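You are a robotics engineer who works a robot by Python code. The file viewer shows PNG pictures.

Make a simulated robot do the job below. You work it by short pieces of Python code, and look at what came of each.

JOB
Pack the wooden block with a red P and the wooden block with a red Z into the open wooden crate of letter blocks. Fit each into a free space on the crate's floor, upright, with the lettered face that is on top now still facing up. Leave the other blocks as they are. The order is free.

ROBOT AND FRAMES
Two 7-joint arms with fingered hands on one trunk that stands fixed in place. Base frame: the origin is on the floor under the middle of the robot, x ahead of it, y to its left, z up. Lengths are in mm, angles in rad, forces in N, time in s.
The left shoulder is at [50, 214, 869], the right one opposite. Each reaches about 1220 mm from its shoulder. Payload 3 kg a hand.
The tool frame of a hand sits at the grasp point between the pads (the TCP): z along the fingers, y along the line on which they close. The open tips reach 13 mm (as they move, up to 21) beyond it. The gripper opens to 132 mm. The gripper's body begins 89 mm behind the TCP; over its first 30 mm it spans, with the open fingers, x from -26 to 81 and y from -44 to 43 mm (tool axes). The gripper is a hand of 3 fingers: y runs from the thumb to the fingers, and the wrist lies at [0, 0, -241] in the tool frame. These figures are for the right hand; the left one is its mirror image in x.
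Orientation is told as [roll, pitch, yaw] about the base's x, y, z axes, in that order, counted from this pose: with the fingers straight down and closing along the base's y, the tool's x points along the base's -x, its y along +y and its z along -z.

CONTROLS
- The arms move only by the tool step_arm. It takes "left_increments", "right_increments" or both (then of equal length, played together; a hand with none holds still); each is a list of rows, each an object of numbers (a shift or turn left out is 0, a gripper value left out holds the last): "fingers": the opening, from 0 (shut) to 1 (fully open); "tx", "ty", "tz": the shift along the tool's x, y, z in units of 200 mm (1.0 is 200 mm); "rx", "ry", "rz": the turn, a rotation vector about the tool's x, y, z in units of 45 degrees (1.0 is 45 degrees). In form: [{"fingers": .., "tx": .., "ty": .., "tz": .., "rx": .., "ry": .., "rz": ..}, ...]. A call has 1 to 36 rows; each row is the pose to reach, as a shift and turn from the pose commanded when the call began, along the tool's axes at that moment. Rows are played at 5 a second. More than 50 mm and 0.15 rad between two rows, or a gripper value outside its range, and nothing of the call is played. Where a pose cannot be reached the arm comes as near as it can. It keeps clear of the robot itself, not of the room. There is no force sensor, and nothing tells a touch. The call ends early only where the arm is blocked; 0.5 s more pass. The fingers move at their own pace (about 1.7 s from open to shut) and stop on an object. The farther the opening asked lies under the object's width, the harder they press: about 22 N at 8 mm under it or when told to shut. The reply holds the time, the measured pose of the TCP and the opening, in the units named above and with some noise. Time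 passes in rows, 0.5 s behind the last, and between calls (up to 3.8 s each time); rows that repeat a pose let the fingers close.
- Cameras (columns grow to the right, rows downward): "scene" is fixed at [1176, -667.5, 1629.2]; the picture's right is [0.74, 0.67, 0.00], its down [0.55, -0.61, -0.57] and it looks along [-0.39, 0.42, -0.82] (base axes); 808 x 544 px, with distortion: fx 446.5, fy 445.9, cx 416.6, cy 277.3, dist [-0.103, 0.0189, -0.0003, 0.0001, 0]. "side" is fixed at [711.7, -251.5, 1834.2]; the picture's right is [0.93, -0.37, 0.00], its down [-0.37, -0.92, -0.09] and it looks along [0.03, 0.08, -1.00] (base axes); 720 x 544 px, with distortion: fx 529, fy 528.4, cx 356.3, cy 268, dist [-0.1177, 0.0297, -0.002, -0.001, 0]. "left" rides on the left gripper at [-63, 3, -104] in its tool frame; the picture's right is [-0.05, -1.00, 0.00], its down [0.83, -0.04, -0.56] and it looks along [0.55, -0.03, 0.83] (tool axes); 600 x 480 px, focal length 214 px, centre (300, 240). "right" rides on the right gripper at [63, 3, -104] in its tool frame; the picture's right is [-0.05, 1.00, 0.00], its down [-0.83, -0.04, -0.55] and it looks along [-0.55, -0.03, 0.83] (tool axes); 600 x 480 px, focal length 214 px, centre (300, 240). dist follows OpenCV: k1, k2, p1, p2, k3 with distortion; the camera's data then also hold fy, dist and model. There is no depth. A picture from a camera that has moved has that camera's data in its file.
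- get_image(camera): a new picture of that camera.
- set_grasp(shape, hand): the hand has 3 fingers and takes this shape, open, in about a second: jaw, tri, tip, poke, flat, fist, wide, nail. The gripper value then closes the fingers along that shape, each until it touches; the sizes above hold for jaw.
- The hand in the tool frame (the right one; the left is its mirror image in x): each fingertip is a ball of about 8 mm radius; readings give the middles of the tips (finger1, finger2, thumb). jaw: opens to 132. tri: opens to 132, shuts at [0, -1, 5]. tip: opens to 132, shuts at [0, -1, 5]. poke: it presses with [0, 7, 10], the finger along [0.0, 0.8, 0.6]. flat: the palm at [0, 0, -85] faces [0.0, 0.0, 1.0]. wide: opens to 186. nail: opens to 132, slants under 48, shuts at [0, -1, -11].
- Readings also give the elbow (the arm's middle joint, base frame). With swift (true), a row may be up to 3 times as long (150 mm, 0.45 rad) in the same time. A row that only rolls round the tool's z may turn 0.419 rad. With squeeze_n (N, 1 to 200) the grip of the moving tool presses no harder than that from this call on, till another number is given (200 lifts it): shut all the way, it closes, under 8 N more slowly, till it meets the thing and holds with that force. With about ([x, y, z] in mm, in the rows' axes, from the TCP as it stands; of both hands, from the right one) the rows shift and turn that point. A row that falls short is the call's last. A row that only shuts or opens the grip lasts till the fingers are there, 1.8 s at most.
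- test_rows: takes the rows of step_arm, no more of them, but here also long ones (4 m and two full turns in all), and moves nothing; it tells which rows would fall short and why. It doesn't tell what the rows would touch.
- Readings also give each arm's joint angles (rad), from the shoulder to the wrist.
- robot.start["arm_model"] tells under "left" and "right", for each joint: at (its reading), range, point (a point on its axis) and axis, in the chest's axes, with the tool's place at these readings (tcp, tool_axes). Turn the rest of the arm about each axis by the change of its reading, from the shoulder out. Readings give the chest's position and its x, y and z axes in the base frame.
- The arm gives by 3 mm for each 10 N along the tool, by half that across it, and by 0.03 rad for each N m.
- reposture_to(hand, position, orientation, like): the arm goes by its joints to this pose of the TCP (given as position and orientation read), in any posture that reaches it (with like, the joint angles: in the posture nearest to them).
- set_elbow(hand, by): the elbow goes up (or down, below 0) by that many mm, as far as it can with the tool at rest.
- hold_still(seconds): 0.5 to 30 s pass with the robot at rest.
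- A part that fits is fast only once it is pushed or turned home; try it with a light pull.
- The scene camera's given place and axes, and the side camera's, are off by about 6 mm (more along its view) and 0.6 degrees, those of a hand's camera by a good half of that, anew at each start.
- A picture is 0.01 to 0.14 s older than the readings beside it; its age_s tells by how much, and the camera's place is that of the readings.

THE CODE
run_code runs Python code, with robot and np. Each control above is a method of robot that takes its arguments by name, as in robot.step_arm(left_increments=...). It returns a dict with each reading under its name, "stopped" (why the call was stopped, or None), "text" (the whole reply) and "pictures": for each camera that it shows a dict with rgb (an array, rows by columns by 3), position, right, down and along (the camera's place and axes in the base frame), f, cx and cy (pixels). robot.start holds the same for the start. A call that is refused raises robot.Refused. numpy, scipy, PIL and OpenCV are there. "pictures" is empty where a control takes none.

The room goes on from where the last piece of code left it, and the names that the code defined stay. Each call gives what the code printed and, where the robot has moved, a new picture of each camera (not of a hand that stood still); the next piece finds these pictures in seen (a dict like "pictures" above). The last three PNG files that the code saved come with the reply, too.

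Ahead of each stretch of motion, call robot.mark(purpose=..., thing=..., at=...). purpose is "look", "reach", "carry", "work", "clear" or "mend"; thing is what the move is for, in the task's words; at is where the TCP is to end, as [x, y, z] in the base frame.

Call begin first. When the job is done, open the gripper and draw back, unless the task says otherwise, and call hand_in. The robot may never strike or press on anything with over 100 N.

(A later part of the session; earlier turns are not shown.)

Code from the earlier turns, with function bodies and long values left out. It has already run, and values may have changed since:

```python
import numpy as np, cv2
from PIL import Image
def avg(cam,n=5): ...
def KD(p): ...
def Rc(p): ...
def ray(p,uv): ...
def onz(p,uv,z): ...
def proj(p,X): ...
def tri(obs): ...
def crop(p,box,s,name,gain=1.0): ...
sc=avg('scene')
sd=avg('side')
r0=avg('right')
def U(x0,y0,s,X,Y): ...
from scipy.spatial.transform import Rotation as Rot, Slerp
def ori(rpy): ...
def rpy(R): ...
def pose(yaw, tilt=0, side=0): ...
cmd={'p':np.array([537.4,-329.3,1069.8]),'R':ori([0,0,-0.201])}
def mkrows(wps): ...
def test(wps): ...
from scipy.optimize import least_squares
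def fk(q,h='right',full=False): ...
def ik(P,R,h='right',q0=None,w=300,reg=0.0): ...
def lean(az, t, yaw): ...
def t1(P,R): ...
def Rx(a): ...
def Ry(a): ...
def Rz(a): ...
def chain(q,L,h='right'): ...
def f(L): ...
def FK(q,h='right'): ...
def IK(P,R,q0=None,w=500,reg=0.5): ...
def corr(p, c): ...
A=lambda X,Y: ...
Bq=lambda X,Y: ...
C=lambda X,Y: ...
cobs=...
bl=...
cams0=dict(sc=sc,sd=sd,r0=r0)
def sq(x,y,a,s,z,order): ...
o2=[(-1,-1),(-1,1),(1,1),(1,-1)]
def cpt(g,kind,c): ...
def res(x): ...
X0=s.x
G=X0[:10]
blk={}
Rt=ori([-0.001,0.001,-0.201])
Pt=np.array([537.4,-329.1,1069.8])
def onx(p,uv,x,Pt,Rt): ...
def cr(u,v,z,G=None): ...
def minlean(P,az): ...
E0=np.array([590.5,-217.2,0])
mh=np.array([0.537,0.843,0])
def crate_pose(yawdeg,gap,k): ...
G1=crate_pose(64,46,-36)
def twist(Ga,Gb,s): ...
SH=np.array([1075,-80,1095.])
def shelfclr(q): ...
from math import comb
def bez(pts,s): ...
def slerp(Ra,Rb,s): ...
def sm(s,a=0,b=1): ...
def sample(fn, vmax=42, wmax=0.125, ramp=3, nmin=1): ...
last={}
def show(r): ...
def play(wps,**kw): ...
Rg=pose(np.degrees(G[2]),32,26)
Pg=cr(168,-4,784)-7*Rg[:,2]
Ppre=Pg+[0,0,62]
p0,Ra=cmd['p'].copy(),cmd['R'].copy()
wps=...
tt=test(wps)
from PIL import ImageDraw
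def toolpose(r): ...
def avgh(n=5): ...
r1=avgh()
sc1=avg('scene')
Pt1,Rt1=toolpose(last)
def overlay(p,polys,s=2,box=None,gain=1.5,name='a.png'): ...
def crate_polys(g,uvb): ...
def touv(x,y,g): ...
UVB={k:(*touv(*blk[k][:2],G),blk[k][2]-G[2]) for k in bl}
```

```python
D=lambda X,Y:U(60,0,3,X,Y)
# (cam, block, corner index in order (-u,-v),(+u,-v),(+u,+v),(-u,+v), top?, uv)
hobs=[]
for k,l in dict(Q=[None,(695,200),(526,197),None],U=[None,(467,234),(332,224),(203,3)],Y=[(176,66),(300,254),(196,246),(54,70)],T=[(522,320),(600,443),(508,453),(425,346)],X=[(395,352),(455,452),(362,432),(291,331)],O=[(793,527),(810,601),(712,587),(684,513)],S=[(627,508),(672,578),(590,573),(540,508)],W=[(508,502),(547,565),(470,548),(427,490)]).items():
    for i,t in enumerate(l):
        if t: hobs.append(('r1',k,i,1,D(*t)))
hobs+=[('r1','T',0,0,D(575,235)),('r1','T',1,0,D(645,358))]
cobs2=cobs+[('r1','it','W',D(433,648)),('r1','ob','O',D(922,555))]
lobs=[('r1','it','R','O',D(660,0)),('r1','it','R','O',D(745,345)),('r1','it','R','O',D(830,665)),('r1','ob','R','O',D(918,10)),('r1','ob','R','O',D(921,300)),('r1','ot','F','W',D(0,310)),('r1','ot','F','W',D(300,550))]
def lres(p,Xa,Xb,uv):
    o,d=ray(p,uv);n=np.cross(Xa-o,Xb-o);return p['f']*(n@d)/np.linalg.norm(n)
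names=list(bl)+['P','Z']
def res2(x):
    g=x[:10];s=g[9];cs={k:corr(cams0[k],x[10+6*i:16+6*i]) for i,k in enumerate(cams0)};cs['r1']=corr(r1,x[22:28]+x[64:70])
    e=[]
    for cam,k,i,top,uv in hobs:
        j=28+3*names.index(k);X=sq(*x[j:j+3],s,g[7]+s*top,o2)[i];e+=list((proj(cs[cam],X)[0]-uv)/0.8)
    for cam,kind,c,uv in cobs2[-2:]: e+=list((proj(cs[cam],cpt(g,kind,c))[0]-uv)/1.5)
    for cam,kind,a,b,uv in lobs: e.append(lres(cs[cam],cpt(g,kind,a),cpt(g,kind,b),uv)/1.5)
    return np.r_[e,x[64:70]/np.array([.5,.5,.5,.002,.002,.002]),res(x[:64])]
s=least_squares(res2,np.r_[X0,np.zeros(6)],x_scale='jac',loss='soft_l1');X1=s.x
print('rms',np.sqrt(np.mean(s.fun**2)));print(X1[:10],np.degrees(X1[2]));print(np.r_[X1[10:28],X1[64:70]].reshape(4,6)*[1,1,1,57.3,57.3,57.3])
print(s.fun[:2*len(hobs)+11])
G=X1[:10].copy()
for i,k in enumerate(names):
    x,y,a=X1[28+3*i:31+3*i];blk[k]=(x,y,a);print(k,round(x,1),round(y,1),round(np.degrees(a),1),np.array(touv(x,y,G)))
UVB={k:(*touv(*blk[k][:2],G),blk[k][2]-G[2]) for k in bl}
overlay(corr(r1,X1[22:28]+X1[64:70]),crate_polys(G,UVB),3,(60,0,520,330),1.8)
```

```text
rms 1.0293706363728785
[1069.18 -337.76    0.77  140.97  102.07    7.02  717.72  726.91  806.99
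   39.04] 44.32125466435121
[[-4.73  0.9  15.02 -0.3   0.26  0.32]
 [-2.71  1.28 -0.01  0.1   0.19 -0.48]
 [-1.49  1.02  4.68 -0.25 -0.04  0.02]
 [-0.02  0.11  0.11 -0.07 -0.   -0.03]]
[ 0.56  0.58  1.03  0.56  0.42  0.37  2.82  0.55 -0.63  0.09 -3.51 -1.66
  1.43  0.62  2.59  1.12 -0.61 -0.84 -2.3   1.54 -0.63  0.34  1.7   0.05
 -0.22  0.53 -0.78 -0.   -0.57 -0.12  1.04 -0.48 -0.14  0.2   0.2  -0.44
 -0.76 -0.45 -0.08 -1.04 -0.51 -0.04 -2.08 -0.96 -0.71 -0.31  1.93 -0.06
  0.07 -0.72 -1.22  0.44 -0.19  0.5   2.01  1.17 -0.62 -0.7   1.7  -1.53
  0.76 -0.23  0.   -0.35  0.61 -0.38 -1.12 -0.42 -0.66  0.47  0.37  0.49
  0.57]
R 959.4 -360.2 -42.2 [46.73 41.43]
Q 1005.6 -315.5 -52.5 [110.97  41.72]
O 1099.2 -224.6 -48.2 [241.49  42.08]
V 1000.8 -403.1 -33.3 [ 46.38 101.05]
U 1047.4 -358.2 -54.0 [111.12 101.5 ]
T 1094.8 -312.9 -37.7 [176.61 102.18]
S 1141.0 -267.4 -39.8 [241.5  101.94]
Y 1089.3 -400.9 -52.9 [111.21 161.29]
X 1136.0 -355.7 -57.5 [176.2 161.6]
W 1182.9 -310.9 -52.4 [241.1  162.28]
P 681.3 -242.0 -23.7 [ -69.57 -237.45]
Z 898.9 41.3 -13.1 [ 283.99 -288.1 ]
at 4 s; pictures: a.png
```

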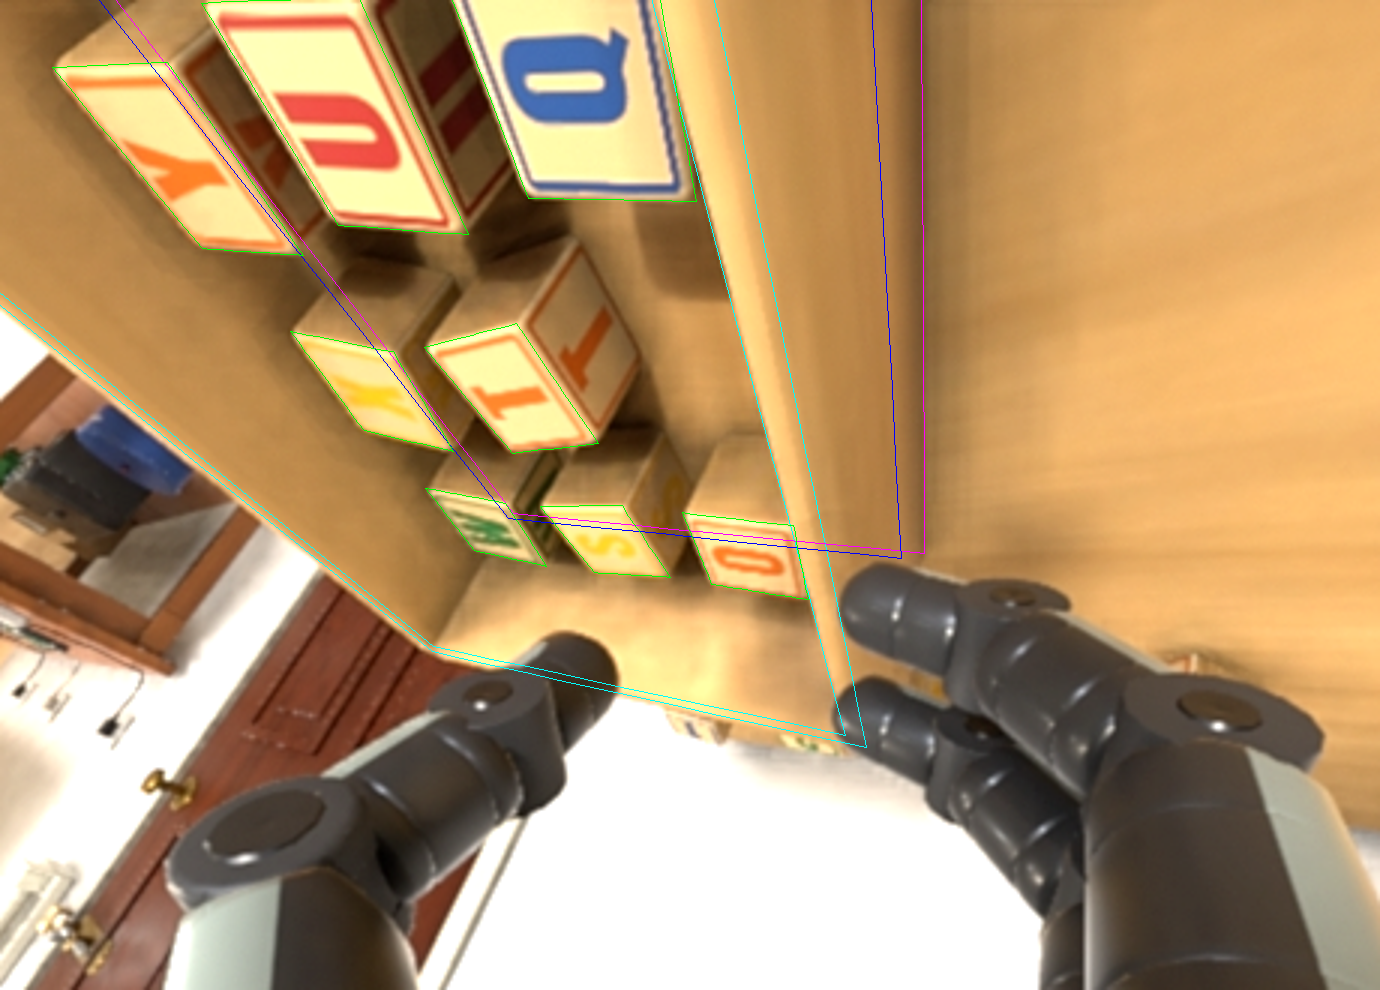

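```python
def ball(p,Cn,r,n=40):
    o=np.array(p['position']);d=Cn-o;L=np.linalg.norm(d);d/=L
    a=np.cross(d,[0,0,1.]);a/=np.linalg.norm(a);b=np.cross(d,a);rr=r*np.sqrt(1-(r/L)**2)
    return np.array([Cn-d*r*r/L+rr*(np.cos(t)*a+np.sin(t)*b) for t in np.linspace(0,2*np.pi,n,endpoint=False)])
T0=Pt+np.array([[11.8,74.2,4.9],[-11.9,74.0,5.0],[0,-75.0,3.7]])@Rt.T
T1=Pt1+np.array([[12.0,27.4,4.9],[-11.8,27.3,5.0],[0.1,-28.7,3.8]])@Rt1.T
print(Rt.T@(r0['position']-Pt),Rt1.T@(r1['position']-Pt1))
W=Image.new('RGB',(1440,960));boxes=[]
for j,(p,T) in enumerate(((r0,T0),(r1,T1))):
    for i in range(3):
        c=proj(p,T[i])[0].round().astype(int);box=(c[0]-30,c[1]-30,c[0]+30,c[1]+30);boxes.append(box)
        pc=corr(p,X1[22:28])
        im=crop(p,box,8,None,2.0);d=ImageDraw.Draw(im)
        for pp,col in((p,'red'),(pc,'lime')):
            uv=(proj(pp,ball(pp,T[i],8))-box[:2])*8
            for a in uv: d.ellipse([a[0]-1.5,a[1]-1.5,a[0]+1.5,a[1]+1.5],fill=col)
        W.paste(im,(i*480,j*480))
W.save('a.png');print(boxes)
```

```text
[  63.68    2.86 -102.74] [  64.03    3.28 -103.19]
[(np.int64(406), np.int64(174), np.int64(466), np.int64(234)), (np.int64(394), np.int64(210), np.int64(454), np.int64(270)), (np.int64(144), np.int64(205), np.int64(204), np.int64(265)), (np.int64(318), np.int64(177), np.int64(378), np.int64(237)), (np.int64(315), np.int64(213), np.int64(375), np.int64(273)), (np.int64(221), np.int64(201), np.int64(281), np.int64(261))]
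at 4 s; pictures: a.png
```

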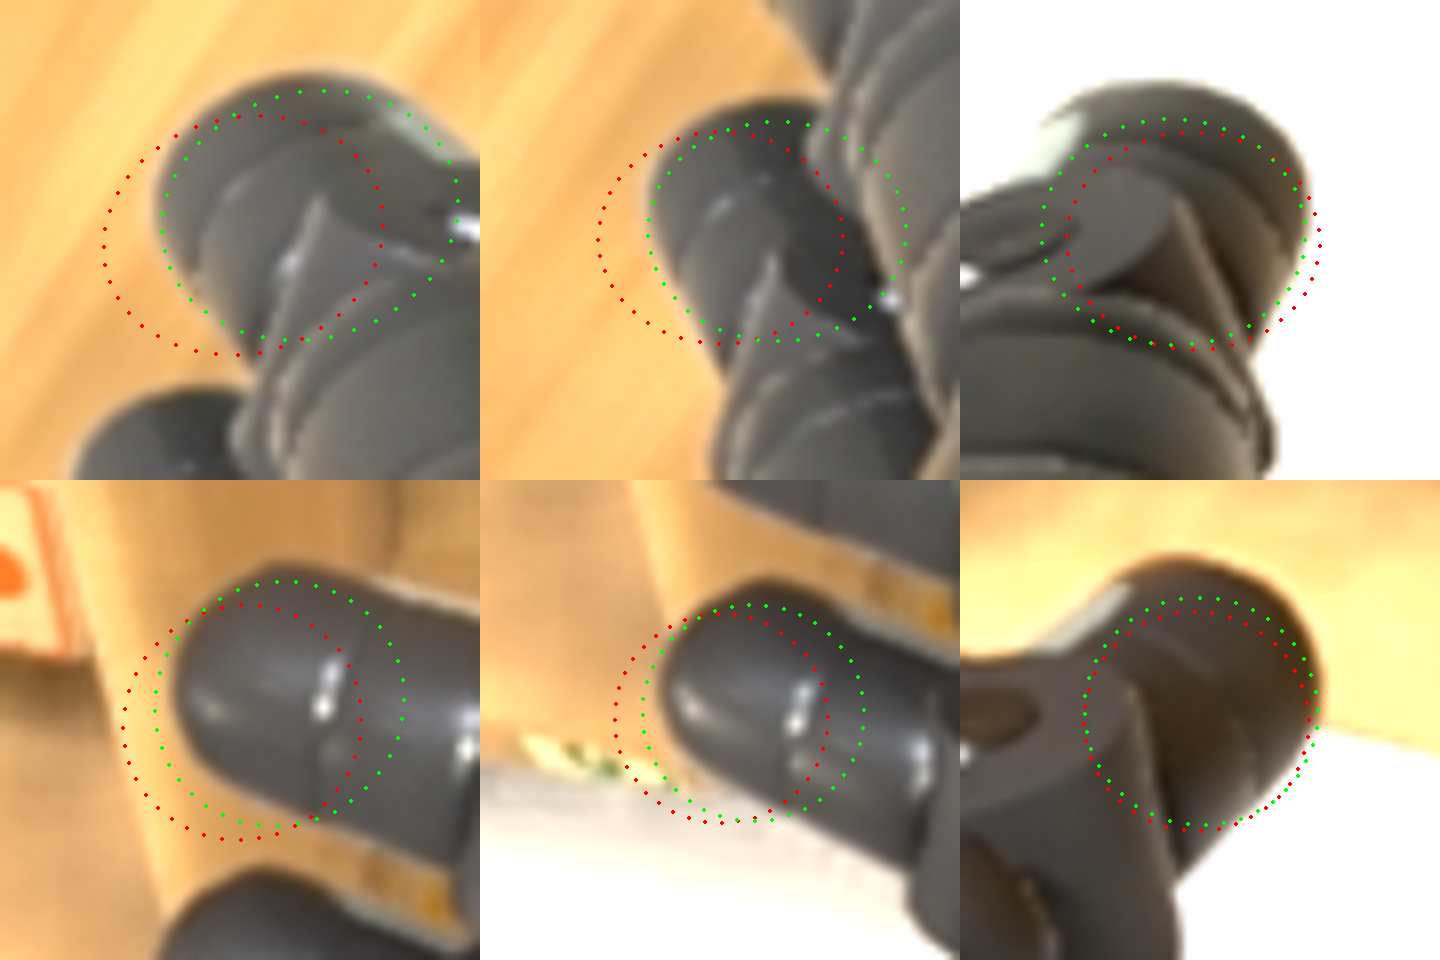

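```python
sil=[[(155,205),(170,150),(220,100),(270,77),(320,72),(370,82)],[(168,195),(180,155),(220,117),(290,98)],[(348,200),(330,145),(280,98),(210,81),(150,87)],
[(175,210),(190,150),(240,98),(290,83),(200,275),(250,310)],[(182,210),(200,150),(250,108),(290,98),(210,270)],[(363,210),(345,140),(290,90),(220,75),(340,280)]]
def silres(c,rf,rt):
    e=[]
    for n,(l,box) in enumerate(zip(sil,boxes)):
        p,T=((r0,T0),(r1,T1))[n//3];pc=corr(p,c)
        for t in l:
            o,d=ray(pc,U(box[0],box[1],8,*t));e.append(np.linalg.norm(np.cross(T[n%3]-o,d))-(rt if n%3==2 else rf))
    return np.array(e)
def res3(x): return np.r_[silres(x[22:28],x[70],x[71])/0.4,(x[70:72]-8)/0.5,res2(x[:70])]
s=least_squares(res3,np.r_[X1,8,8],x_scale='jac',loss='soft_l1');X2=s.x
print('rms',np.sqrt(np.mean(s.fun**2)));print(X2[:10],np.degrees(X2[2]),X2[70:]);print(np.r_[X2[10:28],X2[64:70]].reshape(4,6)*[1,1,1,57.3,57.3,57.3]);print(s.fun[:31]*0.4)
G=X2[:10].copy();HC=X2[22:28].copy()
for i,k in enumerate(names):
    x,y,a=X2[28+3*i:31+3*i];blk[k]=(x,y,a);print(k,round(x,1),round(y,1),round(np.degrees(a),1),np.array(touv(x,y,G)))
UVB={k:(*touv(*blk[k][:2],G),blk[k][2]-G[2]) for k in bl}
R1=corr(r1,HC);R0c=corr(r0,HC)
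for n,uv,x in[('thPIP',D(265,822),11),('thPIPouter',D(167,868),10),('thDIP',D(490,692),9.5),('thDIPouter',D(430,708),9),('f1PIP',D(1220,710),22),('f1PIPouter',D(1323,742),21),('f1DIP',D(1013,596),21),('f1DIPouter',D(1070,602),20),('f2DIP',D(985,725),-3)]:
    print(n,onx(R1,uv,x,Pt1,Rt1))
for n,uv,x in[('thPIP',(130,281),11),('thDIP',(150,237),9.5),('f1PIP',(501,245),22),('f1DIP',(469,201),21)]:
    print(n,onx(R0c,uv,x,Pt,Rt))
```

```text
rms 1.041730764148753
[1068.65 -336.6     0.78  140.49  101.71    7.03  720.72  729.68  809.54
   38.92] 44.41719134849627 [7.26 8.35]
[[-4.24  0.52 16.49 -0.36  0.26  0.42]
 [-2.24  1.15  0.84  0.09  0.2  -0.39]
 [-1.81  3.5   3.98 -0.32 -0.2   0.02]
 [-0.03  0.19  0.16 -0.04  0.01 -0.02]]
[ 0.71  0.42  0.03 -0.03 -0.11 -0.04  0.33  0.35  0.23  0.22 -0.43 -0.41
 -0.11  0.08  0.53 -0.64 -0.94 -0.6  -0.13 -0.01  0.68 -0.83 -0.87 -0.13
  0.58 -0.56 -0.05 -0.12  0.04  0.51  0.4 ]
R 959.3 -359.1 -42.1 [46.59 41.26]
Q 1005.2 -314.6 -52.4 [110.6   41.57]
O 1098.4 -223.7 -48.1 [240.71  41.87]
V 1000.6 -401.9 -33.2 [ 46.23 100.69]
U 1047.0 -357.0 -53.9 [110.73 101.16]
T 1094.1 -311.8 -37.6 [176.01 101.8 ]
S 1140.1 -266.4 -39.7 [240.69 101.54]
Y 1088.8 -399.5 -52.8 [110.81 160.72]
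X 1135.2 -354.4 -57.4 [175.59 161.01]
W 1181.9 -309.6 -52.4 [240.27 161.68]
P 682.0 -241.7 -23.5 [ -69.23 -236.72]
Z 898.3 41.0 -13.0 [ 283.11 -287.22]
thPIP [ 11.   -53.33 -46.55]
thPIPouter [ 10.   -61.17 -52.34]
thDIP [  9.5  -36.54 -16.39]
thDIPouter [  9.   -44.9  -19.58]
f1PIP [ 22.    49.87 -47.83]
f1PIPouter [ 21.    56.89 -52.45]
f1DIP [ 21.    41.94 -15.2 ]
f1DIPouter [ 20.    49.96 -15.95]
f2DIP [ -3.    43.02 -12.91]
thPIP [ 11.   -58.03 -49.39]
thDIP [  9.5  -70.01 -18.93]
f1PIP [ 22.    55.11 -52.69]
f1DIP [ 21.    67.33 -21.09]
at 4 s; pictures: none, as the robot has not moved
```

```python
from scipy.optimize import differential_evolution
BS=39.0
def hand_spheres(gap):
    e=(gap-40)/2;out=[]
    for x,pts in((12,None),(-12,None),(0,'t')):
        if pts: J=np.array([[x,-30,-90,12.5],[x,-53-.1*e,-46.5,11.7],[x,-37-.72*e,-14.5,9.6],[x,-28.7-e,3.8,8.3]])
        else: J=np.array([[x,30,-90,11],[x,50+.1*e,-46.5,10.5],[x,42+.6*e,-14,9],[x,27.4+e,5,7.6]])
        for a,b,n in zip(J[:-1],J[1:],(8,8,8)): out.append(np.linspace(a,b,n,endpoint=False))
        out.append(J[-1:])
    out.append(np.array([[x,y,-101,14] for x in(-14,14) for y in(-32,-16,0,16,32)]+[[68,3,-104,17]]))
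    return np.vstack(out)
def boxd(P,c,a,h):
    d=np.abs((P-c)@Rz(a))-h;return np.linalg.norm(np.maximum(d,0),axis=1)+np.minimum(d.max(1),0)
def obstacles(g,uvb):
    L,Wd,w=2*g[3],2*g[4],g[5];zc=(g[6]+g[8])/2;hz=(g[8]-g[6])/2
    ob={'near':(cr(L/2,-w/2,zc,g),g[2],np.array([L/2+w,w/2,hz])),'far':(cr(L/2,Wd+w/2,zc,g),g[2],np.array([L/2+w,w/2,hz])),'-u':(cr(-w/2,Wd/2,zc,g),g[2],np.array([w/2,Wd/2+w,hz])),'+u':(cr(L+w/2,Wd/2,zc,g),g[2],np.array([w/2,Wd/2+w,hz]))}
    for k,(u,v,a) in uvb.items(): ob[k]=(cr(u,v,g[7]+BS/2,g),a+g[2],np.ones(3)*BS/2)
    return ob
edgepts=np.array([[s*a+(1-s)*b for a,b in zip(o2[i],o2[(i+1)%4])]+[0] for i in range(4) for s in np.linspace(0,1,8,endpoint=False)])*BS/2
def grip(top,yaw,th,al,dx,dep):
    # top: centre of the block's top face; dep: depth of the highest tip centre
    R=pose(yaw,th,al);gap=(BS+15.9)/np.cos(np.radians(al))-16.1
    tips=hand_spheres(gap)[[24,49,74],:3]@R.T
    mid=(tips[:2].mean(0)+tips[2])/2;xh=pose(yaw)[:,0]
    P=top+xh*dx-mid;P[2]=top[2]-dep-tips[:,2].max()
    return P,R,gap
def clear(g,ob,u,v,yaw,th,al,dx,dep,opn=4,detail=False):
    top=cr(u,v,g[7]+BS,g);P,R,gap=grip(top,yaw,th,al,dx,dep)
    Sx=hand_spheres(gap+opn);C_=P+Sx[:,:3]@R.T;E=top-[0,0,BS/2]+edgepts@Rz(np.radians(yaw)).T
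    d={k:min((boxd(C_,*o)-Sx[:,3]).min(),boxd(E,*o).min()) for k,o in ob.items()}
    return {k:round(float(x),1) for k,x in d.items() if x<12} if detail else min(d.values())
Gq=G.copy();Gq[2]=np.pi/2   # crate turned so that yaw 0 closes along u, camera toward -v
OB=obstacles(Gq,UVB)
ob2={k:OB[k] for k in('far','-u','V','U','Y')};ob1={k:OB[k] for k in('near','Q','O','T','U','S')}
import time;t0=time.time()
def opt(ob,b,dep=7):
    r=differential_evolution(lambda x:-clear(Gq,ob,*x,dep),b,maxiter=35,popsize=10,seed=1,polish=False,tol=1e-3);return r.x,round(-r.fun,1),clear(Gq,ob,*r.x,dep,detail=True)
for nm,yb,tb in(('cam-under',(-30,70),(20,35)),('cam-top',(150,250),(-35,-20)),('free',(-30,110),(-20,20)),('free2',(150,290),(-20,20))):
    print('s2',nm,opt(ob2,[(35,75),(145,185),yb,tb,(-18,18),(-3,3)]),round(time.time()-t0))
for nm,yb,tb in(('free',(-50,50),(-20,20)),):
    print('s1',nm,opt(ob1,[(160,195),(22,62),yb,tb,(-18,18),(-3,3)]))
```

```text
s2 cam-under (array([ 65.79, 145.63,  47.82,  20.55, -15.64,  -2.75]), np.float64(-0.1), {'far': 4.8, '-u': 0.2, 'V': 0.1, 'U': -0.1, 'Y': -0.1}) 5
s2 cam-top (array([ 67.33, 145.07, 247.92, -22.19, -16.33,  -2.09]), np.float64(1.0), {'-u': 9.4, 'V': 1.1, 'U': 1.0, 'Y': 3.0}) 10
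s2 free (array([ 65.65, 145.04,  47.98,   8.22,  -9.65,  -1.08]), np.float64(-0.1), {'far': 5.1, '-u': 10.0, 'V': -0.1, 'U': 0.1, 'Y': -0.0}) 14
s2 free2 (array([ 55.67, 153.65, 217.06,   1.2 ,  -6.38,  -0.98]), np.float64(2.9), {'far': 3.1, '-u': 2.9, 'V': 8.4, 'U': 3.3, 'Y': 2.9}) 19
s1 free (array([167.95,  51.16,  34.31,  -3.5 ,  -1.02,   0.13]), np.float64(5.6), {'near': 5.6, 'Q': 5.8, 'O': 5.7, 'T': 5.6, 'U': 6.2})
at 4 s; pictures: none, as the robot has not moved
```

```python
from scipy.optimize import minimize
def clear_vec(g,ob,x,dep,opn=4):
    u,v,yaw,th,al,dx=x
    top=cr(u,v,g[7]+BS,g);P,R,gap=grip(top,yaw,th,al,dx,dep)
    Sx=hand_spheres(gap+opn);C_=P+Sx[:,:3]@R.T;E=top-[0,0,BS/2]+edgepts@Rz(np.radians(yaw)).T
    out=[]
    for k,o in ob.items():
        d=boxd(C_,*o)-Sx[:,3];out+=[d[:25].min(),d[25:50].min(),d[50:75].min(),d[75:].min(),boxd(E,*o).min()]
    return np.array(out)
def multi(ob,b,dep=6,n=25,seed=0):
    rng=np.random.default_rng(seed);res_=[]
    for i in range(n):
        x0=np.array([rng.uniform(*t) for t in b]);x0[:2]=[np.mean(t) for t in b[:2]]
        r=minimize(lambda z:-z[6]+0.002*z[4]**2,np.r_[x0,-20],method='SLSQP',bounds=b+[(-50,30)],constraints=dict(type='ineq',fun=lambda z:clear_vec(Gq,ob,z[:6],dep)-z[6]),options=dict(maxiter=60,eps=0.05))
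        res_.append((clear_vec(Gq,ob,r.x[:6],dep).min(),r.x[:6]))
    res_.sort(key=lambda t:-t[0]);out=[]
    for c,x in res_:
        if all(abs(x[2]-y[2])>12 for _,y in out): out.append((c,x))
    for c,x in out[:4]: print('   ',round(c,1),x,clear(Gq,ob,*x,dep,detail=True))
t0=time.time()
for sl,ob,ub,vb in(('s2',ob2,(35,75),(140,185)),('s1',ob1,(155,197),(22,64))):
  for nm,yb,tb in(('free',(-180,180),(-10,10)),('Z under',(-90,90),(19,35)),('Z top',(90,270),(-35,-19))):
    print(sl,nm,round(time.time()-t0));multi(ob,[ub,vb,yb,tb,(-15,15),(-3,3)],n=18)
```

```text
s2 free 0
    3.5 [  60.19  152.67 -142.01   -0.01   -2.5    -2.32] {'far': 3.5, '-u': 3.5, 'V': 8.2, 'U': 3.5, 'Y': 3.5}
    2.2 [ 38.48 151.82 -48.16  10.     1.7    3.  ] {'far': 2.2, '-u': 2.2, 'V': 2.2, 'Y': 2.2}
    2.1 [ 60.9  174.22 146.11 -10.     7.01  -1.88] {'far': 2.1, '-u': 2.1, 'V': 2.1, 'Y': 2.1}
    1.8 [ 61.02 177.31 163.3   -7.16  -1.96   3.  ] {'far': 1.8, '-u': 2.0, 'Y': 1.8}
s2 Z under 28
    4.6 [ 35.   154.15 -54.03  27.69  -5.3   -3.  ] {'far': 4.6, '-u': 4.6, 'V': 4.6, 'Y': 4.6}
    0.3 [ 65.4  144.82  46.2   19.   -15.    -1.91] {'far': 7.4, '-u': 0.3, 'V': 0.3, 'U': 0.3, 'Y': 0.3}
    -2.8 [ 49.27 143.27 -10.67  29.98   5.95   3.  ] {'-u': -2.8, 'V': -2.8, 'U': 0.2, 'Y': -2.8}
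    -11.4 [ 55.   161.46 -89.95  33.34  11.62   1.87] {'far': -11.4, 'V': 4.8}
s2 Z top 51
    4.0 [ 57.66 172.35 146.52 -19.54   2.55   3.  ] {'far': 4.0, '-u': 4.0, 'V': 4.0, 'Y': 4.0}
    1.6 [ 62.44 152.06 237.02 -19.    -0.76   0.75] {'far': 1.6, '-u': 1.6, 'V': 1.6, 'U': 1.6, 'Y': 3.6}
    -3.1 [ 70.11 162.1  106.65 -35.     8.03  -3.  ] {'far': -3.1, 'V': -3.1, 'U': -0.1, 'Y': -3.1}
    -11.5 [ 55.   162.87 270.   -19.31   5.47   0.91] {'far': -11.5, 'V': 2.1}
s1 free 77
    6.4 [167.27  50.57  32.53  -0.03  -1.28  -2.94] {'near': 6.4, 'Q': 6.4, 'O': 6.4, 'T': 6.6, 'U': 6.4}
    5.5 [184.43  47.49 144.04   4.63  -3.2    3.  ] {'near': 5.5, 'Q': 5.5, 'O': 5.5, 'T': 5.5, 'S': 5.5}
    5.1 [ 178.69   36.7  -146.52   10.      0.95    0.96] {'near': 5.1, 'Q': 5.1, 'O': 5.1, 'T': 5.1}
    4.0 [173.33  58.51   7.23  -0.75  -1.1   -3.  ] {'Q': 4.0, 'O': 4.0, 'T': 4.0, 'U': 11.4, 'S': 9.1}
s1 Z under 107
    2.8 [169.74  56.46  21.08  19.     3.02  -3.  ] {'near': 2.8, 'Q': 2.8, 'O': 2.8, 'T': 2.8, 'U': 9.3}
    -0.8 [155.    60.76  78.64  19.    -5.64   3.  ] {'near': -0.8, 'Q': 3.3, 'T': -0.8, 'U': -0.8}
    -1.2 [166.43  48.43 -26.79  19.     3.05   0.12] {'near': -1.2, 'Q': -1.2, 'O': -1.2, 'T': -1.2}
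    -7.1 [176.    22.   -75.02  35.    14.96   3.  ] {'near': -7.1, 'O': 0.0, 'T': 1.3, 'S': 3.2}
s1 Z top 143
    1.4 [177.35  53.83 159.5  -19.    -0.27   3.  ] {'near': 1.4, 'Q': 1.4, 'O': 1.4, 'T': 1.4}
    0.8 [183.54  48.27 207.39 -19.     3.04   2.78] {'near': 0.8, 'Q': 0.8, 'O': 0.8, 'T': 0.8, 'U': 11.6}
    -7.1 [176.    22.   254.94 -35.    15.    -3.  ] {'near': -7.1, 'Q': -0.1, 'T': 4.7, 'U': 3.5}
    -7.2 [176.    22.    90.   -21.48  -2.3    2.02] {'near': -7.2, 'T': 10.8}
at 4 s; pictures: none, as the robot has not moved
```

```python
def reach_margin(P,R):
    # how far the pose could be moved outward from the shoulder (mm) and still be reached
    d=np.array([P[0]-50,P[1]+214,0]);d/=np.linalg.norm(d)
    az=np.arctan2(d[1],d[0]);yw=rpy(R)[2];j7=-1.57-((yw-az+np.pi*1.5)%(2*np.pi)-np.pi*1.5)
    q,e,er=IK(P+d*120,R,q0=[-az,.5,0,0,0,.4,j7],w=20000,reg=0.01)
    return round(120-e),q
def local(ob,x0,b,dep=6):
    r=minimize(lambda z:-z[6]+0.002*z[4]**2,np.r_[x0,0],method='SLSQP',bounds=b+[(-50,30)],constraints=dict(type='ineq',fun=lambda z:clear_vec(Gq,ob,z[:6],dep)-z[6]),options=dict(maxiter=50,eps=0.05))
    return clear_vec(Gq,ob,r.x[:6],dep).min(),r.x[:6]
def world(g,x,dep=6):
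    u,v,yaw,th,al,dx=x;return grip(cr(u,v,g[7]+BS,g),yaw+np.degrees(g[2])-90,th,al,dx,dep)
Gs=[crate_pose(y,42,k) for y,k in((56,-36),(64,-38),(72,-42))]
for yaw,th,uv in[(y,t,(36,154)) for y in(-60,-54,-46,-38,-30) for t in(20,27,34)]+[(y,t,(58,172)) for y in(140,148,156,164,172) for t in(-20,-27)]+[(y,t,(62,152)) for y in(228,238,248) for t in(-20,-27)]:
    c,x=local(ob2,[*uv,yaw,th,0,0],[(28,75),(140,185),(yaw,yaw+.01),(th,th+.01),(-12,12),(-3,3)])
    print(round(c,1),x,[reach_margin(*world(g,x)[:2])[0] for g in Gs])
x1=[167.3,50.6,32.5,0,-1.3,-3]
print([reach_margin(*world(g,x1)[:2])[0] for g in Gs])
```

```text
4.0 [ 30.61 153.21 -59.99  20.01  -6.12   0.63] [32, 33, 38]
4.3 [ 30.91 153.45 -59.99  27.    -7.38  -2.67] [37, 42, 50]
2.9 [ 29.58 155.06 -59.99  34.    -5.12  -3.  ] [23, 31, 43]
4.4 [ 31.95 154.54 -53.99  20.01  -2.     3.  ] [19, 21, 26]
4.9 [ 32.12 155.03 -53.99  27.01  -4.13   0.17] [32, 38, 45]
3.4 [ 30.67 153.86 -54.    34.     0.71  -2.56] [10, 19, 31]
2.7 [ 31.26 154.15 -46.    20.01   5.48   3.  ] [-4, -1, 5]
2.9 [ 30.5  154.38 -46.    27.     3.96   0.42] [11, 17, 25]
1.2 [ 30.17 152.59 -46.    34.     1.65  -1.07] [30, 38, 50]
-0.9 [ 35.7  150.17 -38.    20.01   4.11   3.  ] [19, 22, 28]
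0.2 [ 29.91 144.85 -38.    27.01   7.4    3.  ] [22, 29, 38]
-0.1 [ 28.46 144.91 -38.    34.     5.02   3.  ] [44, 53, 65]
-3.0 [ 35.85 141.33 -30.    20.01   7.79   3.  ] [24, 28, 35]
-2.8 [ 35.54 141.64 -30.    27.01   5.78   3.  ] [49, 55, 64]
-2.3 [ 30.02 140.   -30.    34.01   8.58   3.  ] [53, 63, 75]
0.8 [ 61.38 175.18 140.01 -20.     6.17   0.75] [31, 32, 36]
0.6 [ 61.51 175.33 140.01 -26.99   1.02   0.84] [16, 22, 31]
3.8 [ 56.16 172.76 148.   -20.     0.58   3.  ] [20, 21, 26]
3.3 [ 50.36 173.2  148.   -26.99  -3.52   2.98] [19, 24, 32]
1.9 [ 57.76 175.73 156.   -19.99   0.29   3.  ] [27, 27, 30]
1.0 [ 55.3  176.7  156.   -26.99   1.3    3.  ] [51, 53, 58]
0.3 [ 59.08 178.98 164.   -19.99   0.42   3.  ] [34, 33, 35]
-0.7 [ 57.05 180.03 164.   -26.99   1.1    3.  ] [59, 61, 64]
-4.1 [ 48.55 140.   172.   -20.    -6.67  -3.  ] [63, 66, 71]
-4.3 [ 54.59 140.09 172.01 -27.     0.23  -3.  ] [108, 111, 115]
0.7 [ 63.84 155.1  228.01 -19.99  -1.07   3.  ] [72, 62, 54]
-1.4 [ 65.86 155.67 228.01 -26.99  -1.13   3.  ] [101, 89, 79]
1.4 [ 63.03 152.14 238.   -20.    -0.84   0.93] [69, 57, 46]
-0.1 [ 65.48 154.88 238.01 -26.99  -0.22   3.  ] [88, 74, 61]
1.1 [ 69.57 144.42 248.01 -19.99  -9.48  -2.93] [95, 86, 78]
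-0.2 [ 68.41 150.94 248.   -26.99  -1.42   2.98] [80, 65, 51]
[12, 22, 33]
at 4 s; pictures: none, as the robot has not moved
```

```python
G0=G.copy();UVB0=dict(UVB)
Rg=pose(np.degrees(G0[2]),32,26)
Pg=cr(166,-3.5,787,G0)-4.5*Rg[:,2]
print(Pg,cmd['p'])
p0,Ra=cmd['p'].copy(),cmd['R'].copy()
wps=sample(lambda s:(bez([p0,Pg+[0,0,42],Pg+[0,0,20],Pg],s),slerp(Ra,Rg,s),None),vmax=18,ramp=1)
wps+=[(Pg,Rg,0.0)]
tt=test(wps);print(len(wps),tt)
if tt.startswith('every'):
    robot.mark(purpose='reach',thing='open wooden crate of letter blocks',at=[float(x) for x in Pg])
    r=play(wps)
```

```text
[1010.33 -243.7   790.43] [1015.75 -243.61  851.34]
6 every row is in reach
right fingertips at the last pose, as now bent (base frame): [[993.0, -228.0, 769.0], [1008.0, -214.0, 782.0], [1026.0, -267.0, 798.0]]
stopped None t 7.3 pos [1009.9, -244.3, 790.0] cmd [1010.33 -243.7   790.43] gap 6.9
 ori err [0.002, 0.007, 0.007] tips [[11.8, 11.2, 5.2], [-12.1, 10.1, 4.8], [0.1, -10.9, 4.5]] q [-0.07, 0.468, 0.086, 0.108, 0.119, 0.204, -2.402]
at 7 s; pictures: scene, right, side
```

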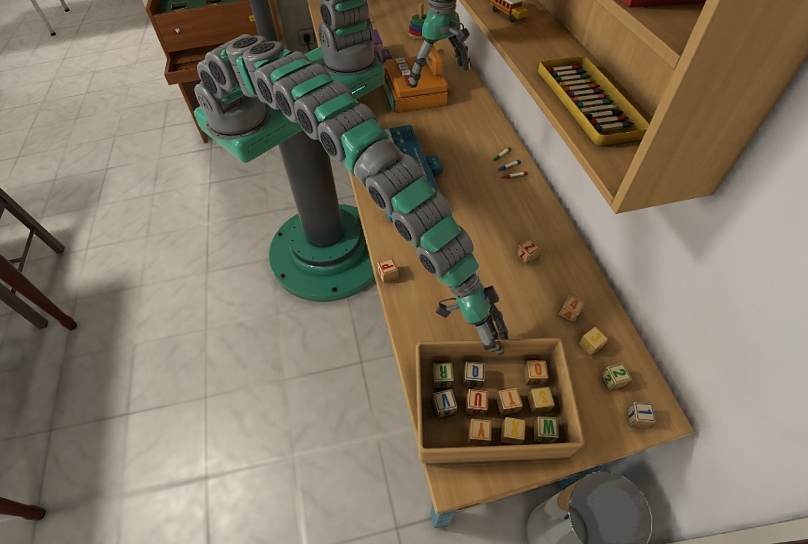

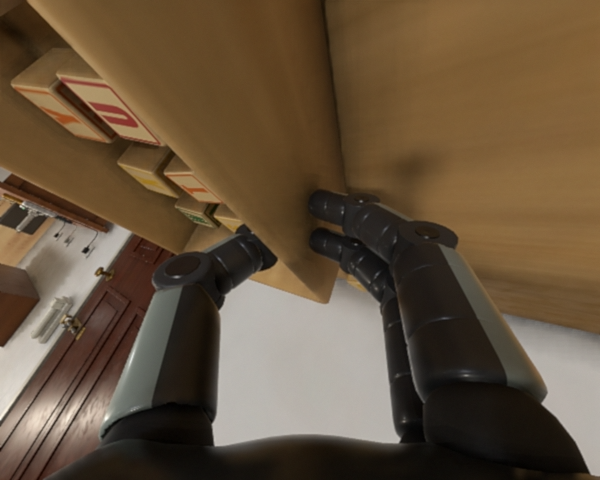

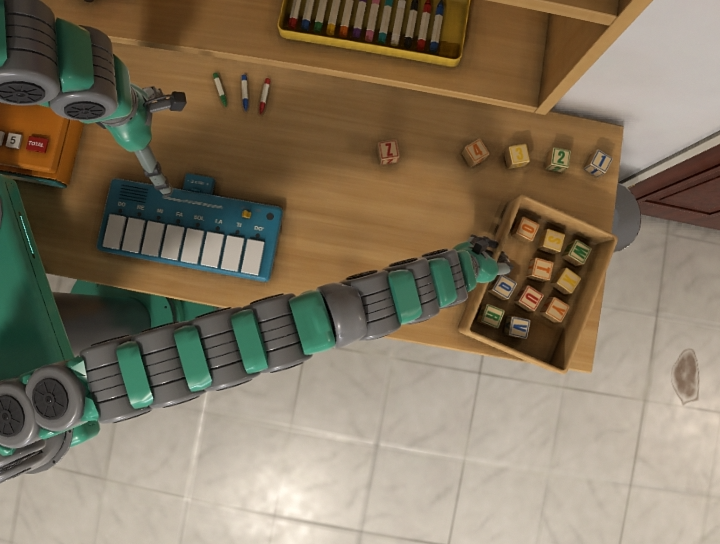

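```python
SC=corr(sc,X2[10:16]);SD=corr(sd,X2[16:22])
def crate_pose(yawdeg,gap,k):
    a=np.radians(yawdeg);u=Rz(a)[:,0];v=-Rz(a)[:,1]
    c=np.array([*blk['P'][:2],0])+gap*v+k*u+(G0[3]+G0[5])*u+(G0[4]+G0[5])*v
    g=G0.copy();g[0],g[1],g[2]=c[0],c[1],a;return g
G1=crate_pose(64,46,-34)
def carry(Ga,g,P,R):
    Rr=Rz(g[2]-Ga[2]);return np.r_[g[:2],0]+Rr@(P-np.r_[Ga[:2],0]),Rr@R
def rect(p,g,u0,v0,half,z,res=0.5):
    t=np.arange(-half,half+1e-6,res);uu,vv=np.meshgrid(u0+t,v0+t)
    X=np.array([g[0],g[1],z])+np.c_[uu.ravel()-g[3],-(vv.ravel()-g[4]),0*uu.ravel()]@Rz(g[2]).T
    uv=(proj(p,X)-0.5).reshape(*uu.shape,2).astype(np.float32)
    return cv2.remap(p['rgb'],uv[...,0],uv[...,1],cv2.INTER_CUBIC)
def locate(g,cam,n=3,rng=16,verbose=True):
    ref=dict(scene=SC,side=SD)[cam];p=dict(ref);p['rgb']=avg(cam,n)['rgb'];z=G0[7]+BS;a=[];b=[];out={}
    for k,(u,v,_) in UVB0.items():
        m=cv2.matchTemplate(rect(p,g,u,v,18+rng,z),rect(ref,G0,u,v,18,z),cv2.TM_CCOEFF_NORMED);j,i=np.unravel_index(m.argmax(),m.shape)
        out[k]=(i*.5-rng,j*.5-rng,round(float(m.max()),2))
        if m.max()>0.75: a.append(cr(u,v,0,G0)[:2]-G0[:2]);b.append(cr(u+i*.5-rng,v+j*.5-rng,0,g)[:2])
    if verbose: print(cam,{k:tuple(float(x) for x in t) for k,t in out.items()})
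    if len(a)<3: return None
    a=np.array(a);b=np.array(b);r=least_squares(lambda x:(a@Rz(x[2])[:2,:2].T+x[:2]-b).ravel(),[g[0],g[1],g[2]-G0[2]],loss='soft_l1')
    h=G0.copy();h[:2]=r.x[:2];h[2]=G0[2]+r.x[2];print('  crate at',h[:2],round(np.degrees(h[2]),1),'expected',g[:2],round(np.degrees(g[2]),1),'max resid',np.abs(r.fun).max().round(1));return h
locate(G0,'side');locate(G0,'scene')
def slide(Ga,Gb,P,R,s0,s1,vmax): return sample(lambda s:(*carry(Ga,twist(Ga,Gb,s0+(s1-s0)*s),P,R),None),vmax=vmax,ramp=2)
print(test(slide(G0,G1,Pg,Rg,0,1,15)))
wps=slide(G0,G1,Pg,Rg,0,0.06,6);print(len(wps))
robot.mark(purpose='work',thing='open wooden crate of letter blocks (slide it into reach)',at=[float(x) for x in carry(G0,G1,Pg,Rg)[0]])
r=play(wps)
g=twist(G0,G1,0.06);locate(g,'side');locate(g,'scene')
```

```text
side {'R': (0.0, 0.0, 1.0), 'Q': (0.0, 0.0, 1.0), 'O': (0.0, 0.0, 0.91), 'V': (0.0, 0.0, 1.0), 'U': (0.0, 0.0, 1.0), 'T': (0.0, 0.0, 1.0), 'S': (0.0, 0.0, 1.0), 'Y': (0.0, 0.0, 1.0), 'X': (0.0, 0.0, 1.0), 'W': (0.0, 0.0, 1.0)}
  crate at [1068.65 -336.6 ] 44.4 expected [1068.65 -336.6 ] 44.4 max resid 0.0
scene {'R': (0.0, 0.0, 1.0), 'Q': (0.0, 0.0, 1.0), 'O': (0.0, 0.0, 0.93), 'V': (0.0, 0.0, 1.0), 'U': (0.0, 0.0, 1.0), 'T': (0.0, 0.0, 1.0), 'S': (0.0, 0.0, 1.0), 'Y': (0.0, 0.0, 1.0), 'X': (0.0, 0.0, 0.99), 'W': (0.0, 0.0, 1.0)}
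  crate at [1068.65 -336.6 ] 44.4 expected [1068.65 -336.6 ] 44.4 max resid 0.0
every row is in reach
right fingertips at the last pose, as now bent (base frame): [[775.0, -141.0, 776.0], [785.0, -123.0, 789.0], [795.0, -145.0, 791.0]]
5
stopped None t 8.8 pos [997.8, -236.8, 789.8] cmd [ 997.91 -235.32  790.43] gap 7.0
 ori err [0.004, 0.003, 0.003] tips [[11.8, 11.2, 5.2], [-12.1, 10.1, 4.8], [0.1, -10.9, 4.5]] q [-0.061, 0.447, 0.077, 0.145, 0.136, 0.178, -2.431]
side {'R': (-1.5, -3.5, 0.97), 'Q': (-1.5, -1.5, 0.97), 'O': (-1.5, 3.0, 0.92), 'V': (-3.5, -3.5, 0.97), 'U': (-3.5, -1.5, 0.97), 'T': (-3.5, 0.5, 0.97), 'S': (-3.5, 2.5, 0.94), 'Y': (-5.5, -1.5, 0.97), 'X': (-5.5, 0.5, 0.98), 'W': (-5.5, 2.5, 0.97)}
  crate at [1055.28 -329.13] 43.7 expected [1058.13 -327.01] 45.6 max resid 0.3
scene {'R': (-1.5, -3.0, 0.95), 'Q': (-1.5, -1.5, 0.91), 'O': (-1.5, 2.5, 0.88), 'V': (-3.5, -3.5, 0.96), 'U': (-3.5, -2.0, 0.94), 'T': (-3.5, 1.0, 0.92), 'S': (-3.5, 2.0, 0.94), 'Y': (-5.5, -1.5, 0.93), 'X': (-5.5, 0.5, 0.96), 'W': (-5.5, 2.5, 0.93)}
  crate at [1055.25 -329.11] 43.8 expected [1058.13 -327.01] 45.6 max resid 0.4
at 9 s; pictures: scene, right, side
```

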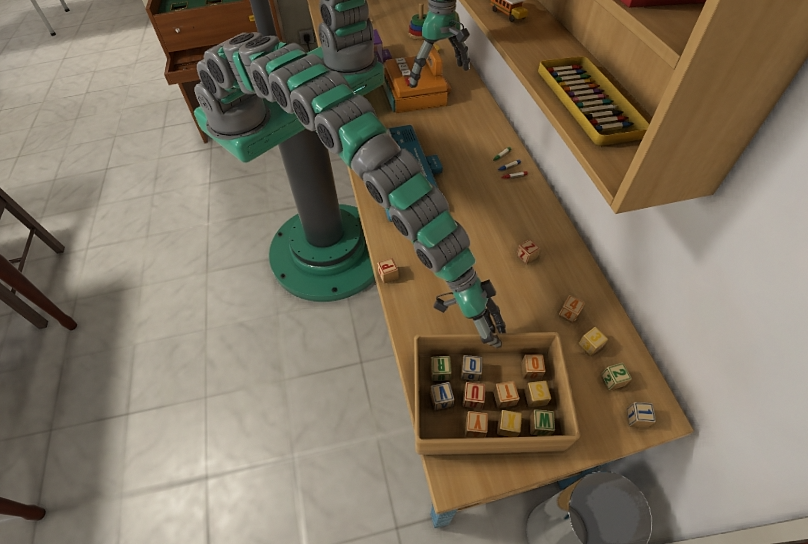

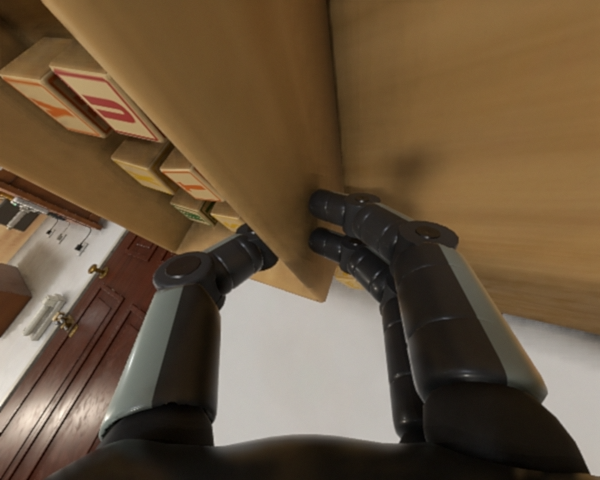

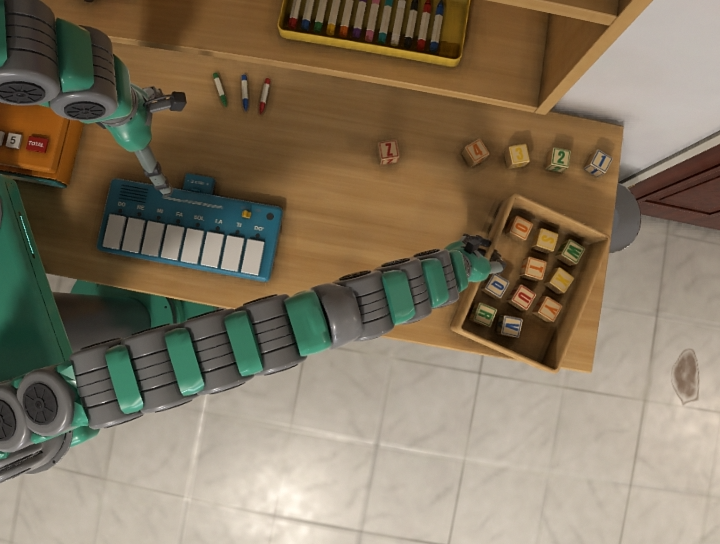

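```python
wps=slide(G0,G1,Pg,Rg,0.06,0.6,14);print(len(wps))
r=play(wps)
g=twist(G0,G1,0.6);locate(g,'side',rng=30);locate(g,'scene',rng=30)
```

```text
12
stopped None t 11.6 pos [879.0, -170.6, 789.1] cmd [ 879.16 -171.84  790.43] gap 7.3
 ori err [0.004, 0.004, -0.005] tips [[12.0, 11.5, 4.1], [-11.9, 8.6, 4.4], [0.1, -10.9, 4.5]] q [-0.272, 0.326, 0.264, 0.326, 0.222, 0.054, -2.892]
side {'R': (-2.5, -11.0, 0.92), 'Q': (-3.0, -6.0, 0.89), 'O': (-3.5, 6.5, 0.83), 'V': (-8.0, -11.0, 0.93), 'U': (-8.5, -5.5, 0.9), 'T': (-8.5, 0.5, 0.91), 'S': (-8.5, 6.0, 0.88), 'Y': (-14.0, -5.5, 0.9), 'X': (-14.0, 0.0, 0.94), 'W': (-14.5, 6.0, 0.9)}
  crate at [ 948.1 -256.4] 51.0 expected [ 955.19 -250.92] 56.2 max resid 0.6
scene {'R': (-3.0, -11.0, 0.91), 'Q': (-3.0, -5.5, 0.86), 'O': (-3.5, 6.0, 0.79), 'V': (-8.0, -11.0, 0.92), 'U': (-8.5, -5.5, 0.88), 'T': (-8.5, 0.5, 0.88), 'S': (-9.0, 6.0, 0.88), 'Y': (-14.0, -5.5, 0.88), 'X': (-14.0, 0.0, 0.92), 'W': (-14.5, 6.0, 0.85)}
  crate at [ 948.05 -256.49] 51.1 expected [ 955.19 -250.92] 56.2 max resid 0.3
at 12 s; pictures: scene, right, side
```

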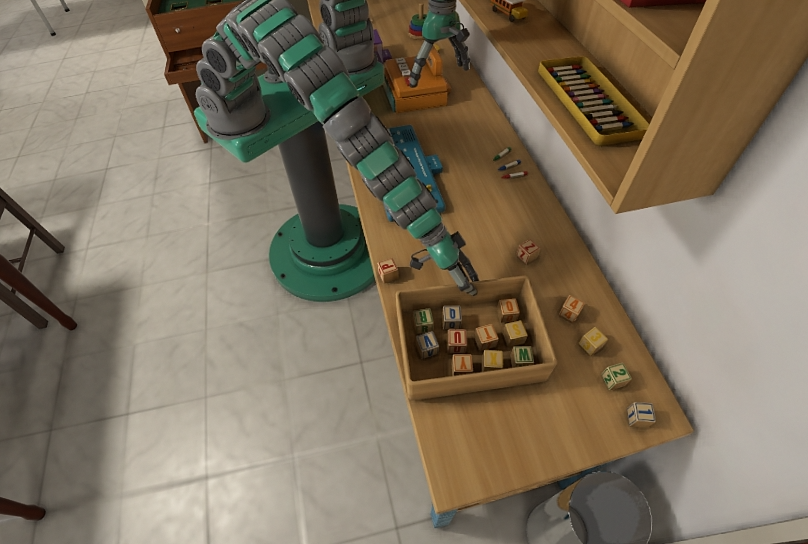

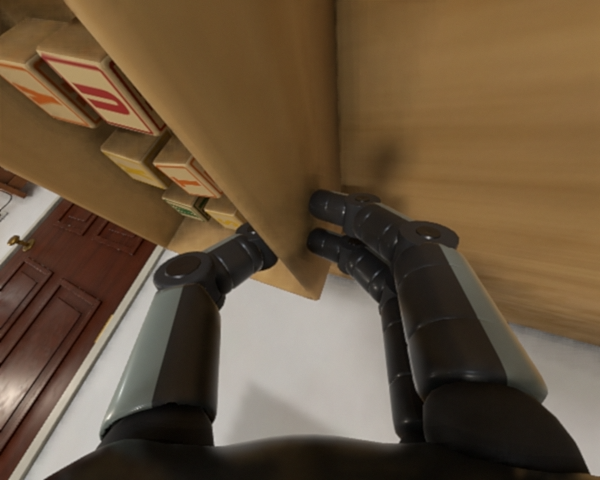

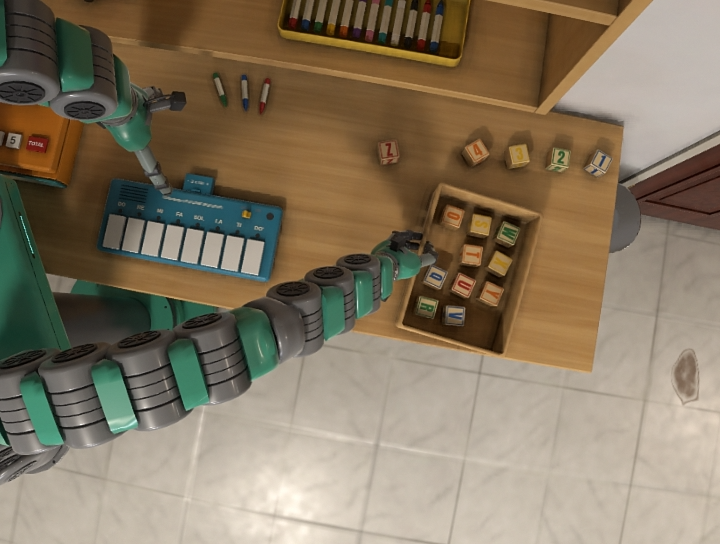

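```python
Pe,Re=carry(G0,G1,Pg,Rg);tipm=Pe+4.5*Re[:,2]
Re2=Rz(np.radians(5))@Re;Pe2=tipm-4.5*Re2[:,2]
p0,Ra=cmd['p'].copy(),cmd['R'].copy()
print(p0,Pe2)
wps=sample(lambda s:(p0+(Pe2-p0)*s,slerp(Ra,Re2,s),None),vmax=13,ramp=2)
tt=test(wps);print(len(wps),tt)
# worst case: crate lags by 9 deg
for lag in (0,3,6):
    g=G1.copy();Rr=Rz(np.radians(-lag));g[:2]=(tipm+Rr@(np.r_[G1[:2],tipm[2]]-tipm))[:2];g[2]-=np.radians(lag)
    print(lag,'P',np.array(touv(*blk['P'][:2],g)),'Z',np.array(touv(*blk['Z'][:2],g)),reach_margin(*world(g,x1)[:2])[0])
if tt.startswith('every'):
    r=play(wps);Gn=locate(G1,'side',rng=30);Gn2=locate(G1,'scene',rng=30)
```

```text
[ 879.16 -171.84  790.43] [ 784.86 -139.7   790.43]
10 every row is in reach
right fingertips at the last pose, as now bent (base frame): [[775.0, -142.0, 777.0], [784.0, -124.0, 790.0], [795.0, -144.0, 791.0]]
0 P [ 26.97 -53.03] Z [375.85  17.48] 19
3 P [ 24.56 -45.69] Z [376.66   6.46] 21
6 P [ 22.55 -38.23] Z [376.89  -4.57] 23
stopped None t 14.0 pos [784.2, -139.1, 788.9] cmd [ 784.86 -139.7   790.43] gap 7.4
 ori err [0.005, 0.011, 0.001] tips [[12.7, 11.2, 5.0], [-11.9, 7.8, 4.1], [0.1, -10.9, 4.5]] q [-0.337, 0.257, 0.45, 0.405, -0.353, 0.03, -2.815]
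side {'R': (-1.0, -4.0, 0.93), 'Q': (-1.0, -2.0, 0.94), 'O': (-0.5, 4.0, 0.71), 'V': (-3.5, -4.0, 0.93), 'U': (-3.5, -2.0, 0.95), 'T': (-3.5, 1.0, 0.93), 'S': (-3.0, 3.5, 0.88), 'Y': (-6.0, -2.0, 0.95), 'X': (-6.0, 1.0, 0.96), 'W': (-6.5, 4.0, 0.94)}
  crate at [ 868.89 -210.42] 61.6 expected [ 870.85 -207.46] 64.0 max resid 0.6
scene {'R': (-1.0, -4.0, 0.93), 'Q': (-1.0, -2.0, 0.88), 'O': (-1.0, 3.5, 0.78), 'V': (-3.5, -4.0, 0.94), 'U': (-3.5, -2.0, 0.9), 'T': (-3.5, 1.0, 0.9), 'S': (-3.5, 4.0, 0.92), 'Y': (-6.5, -1.5, 0.9), 'X': (-6.5, 1.5, 0.94), 'W': (-6.5, 4.0, 0.93)}
  crate at [ 868.93 -210.59] 61.6 expected [ 870.85 -207.46] 64.0 max resid 0.4
at 14 s; pictures: scene, right, side
```

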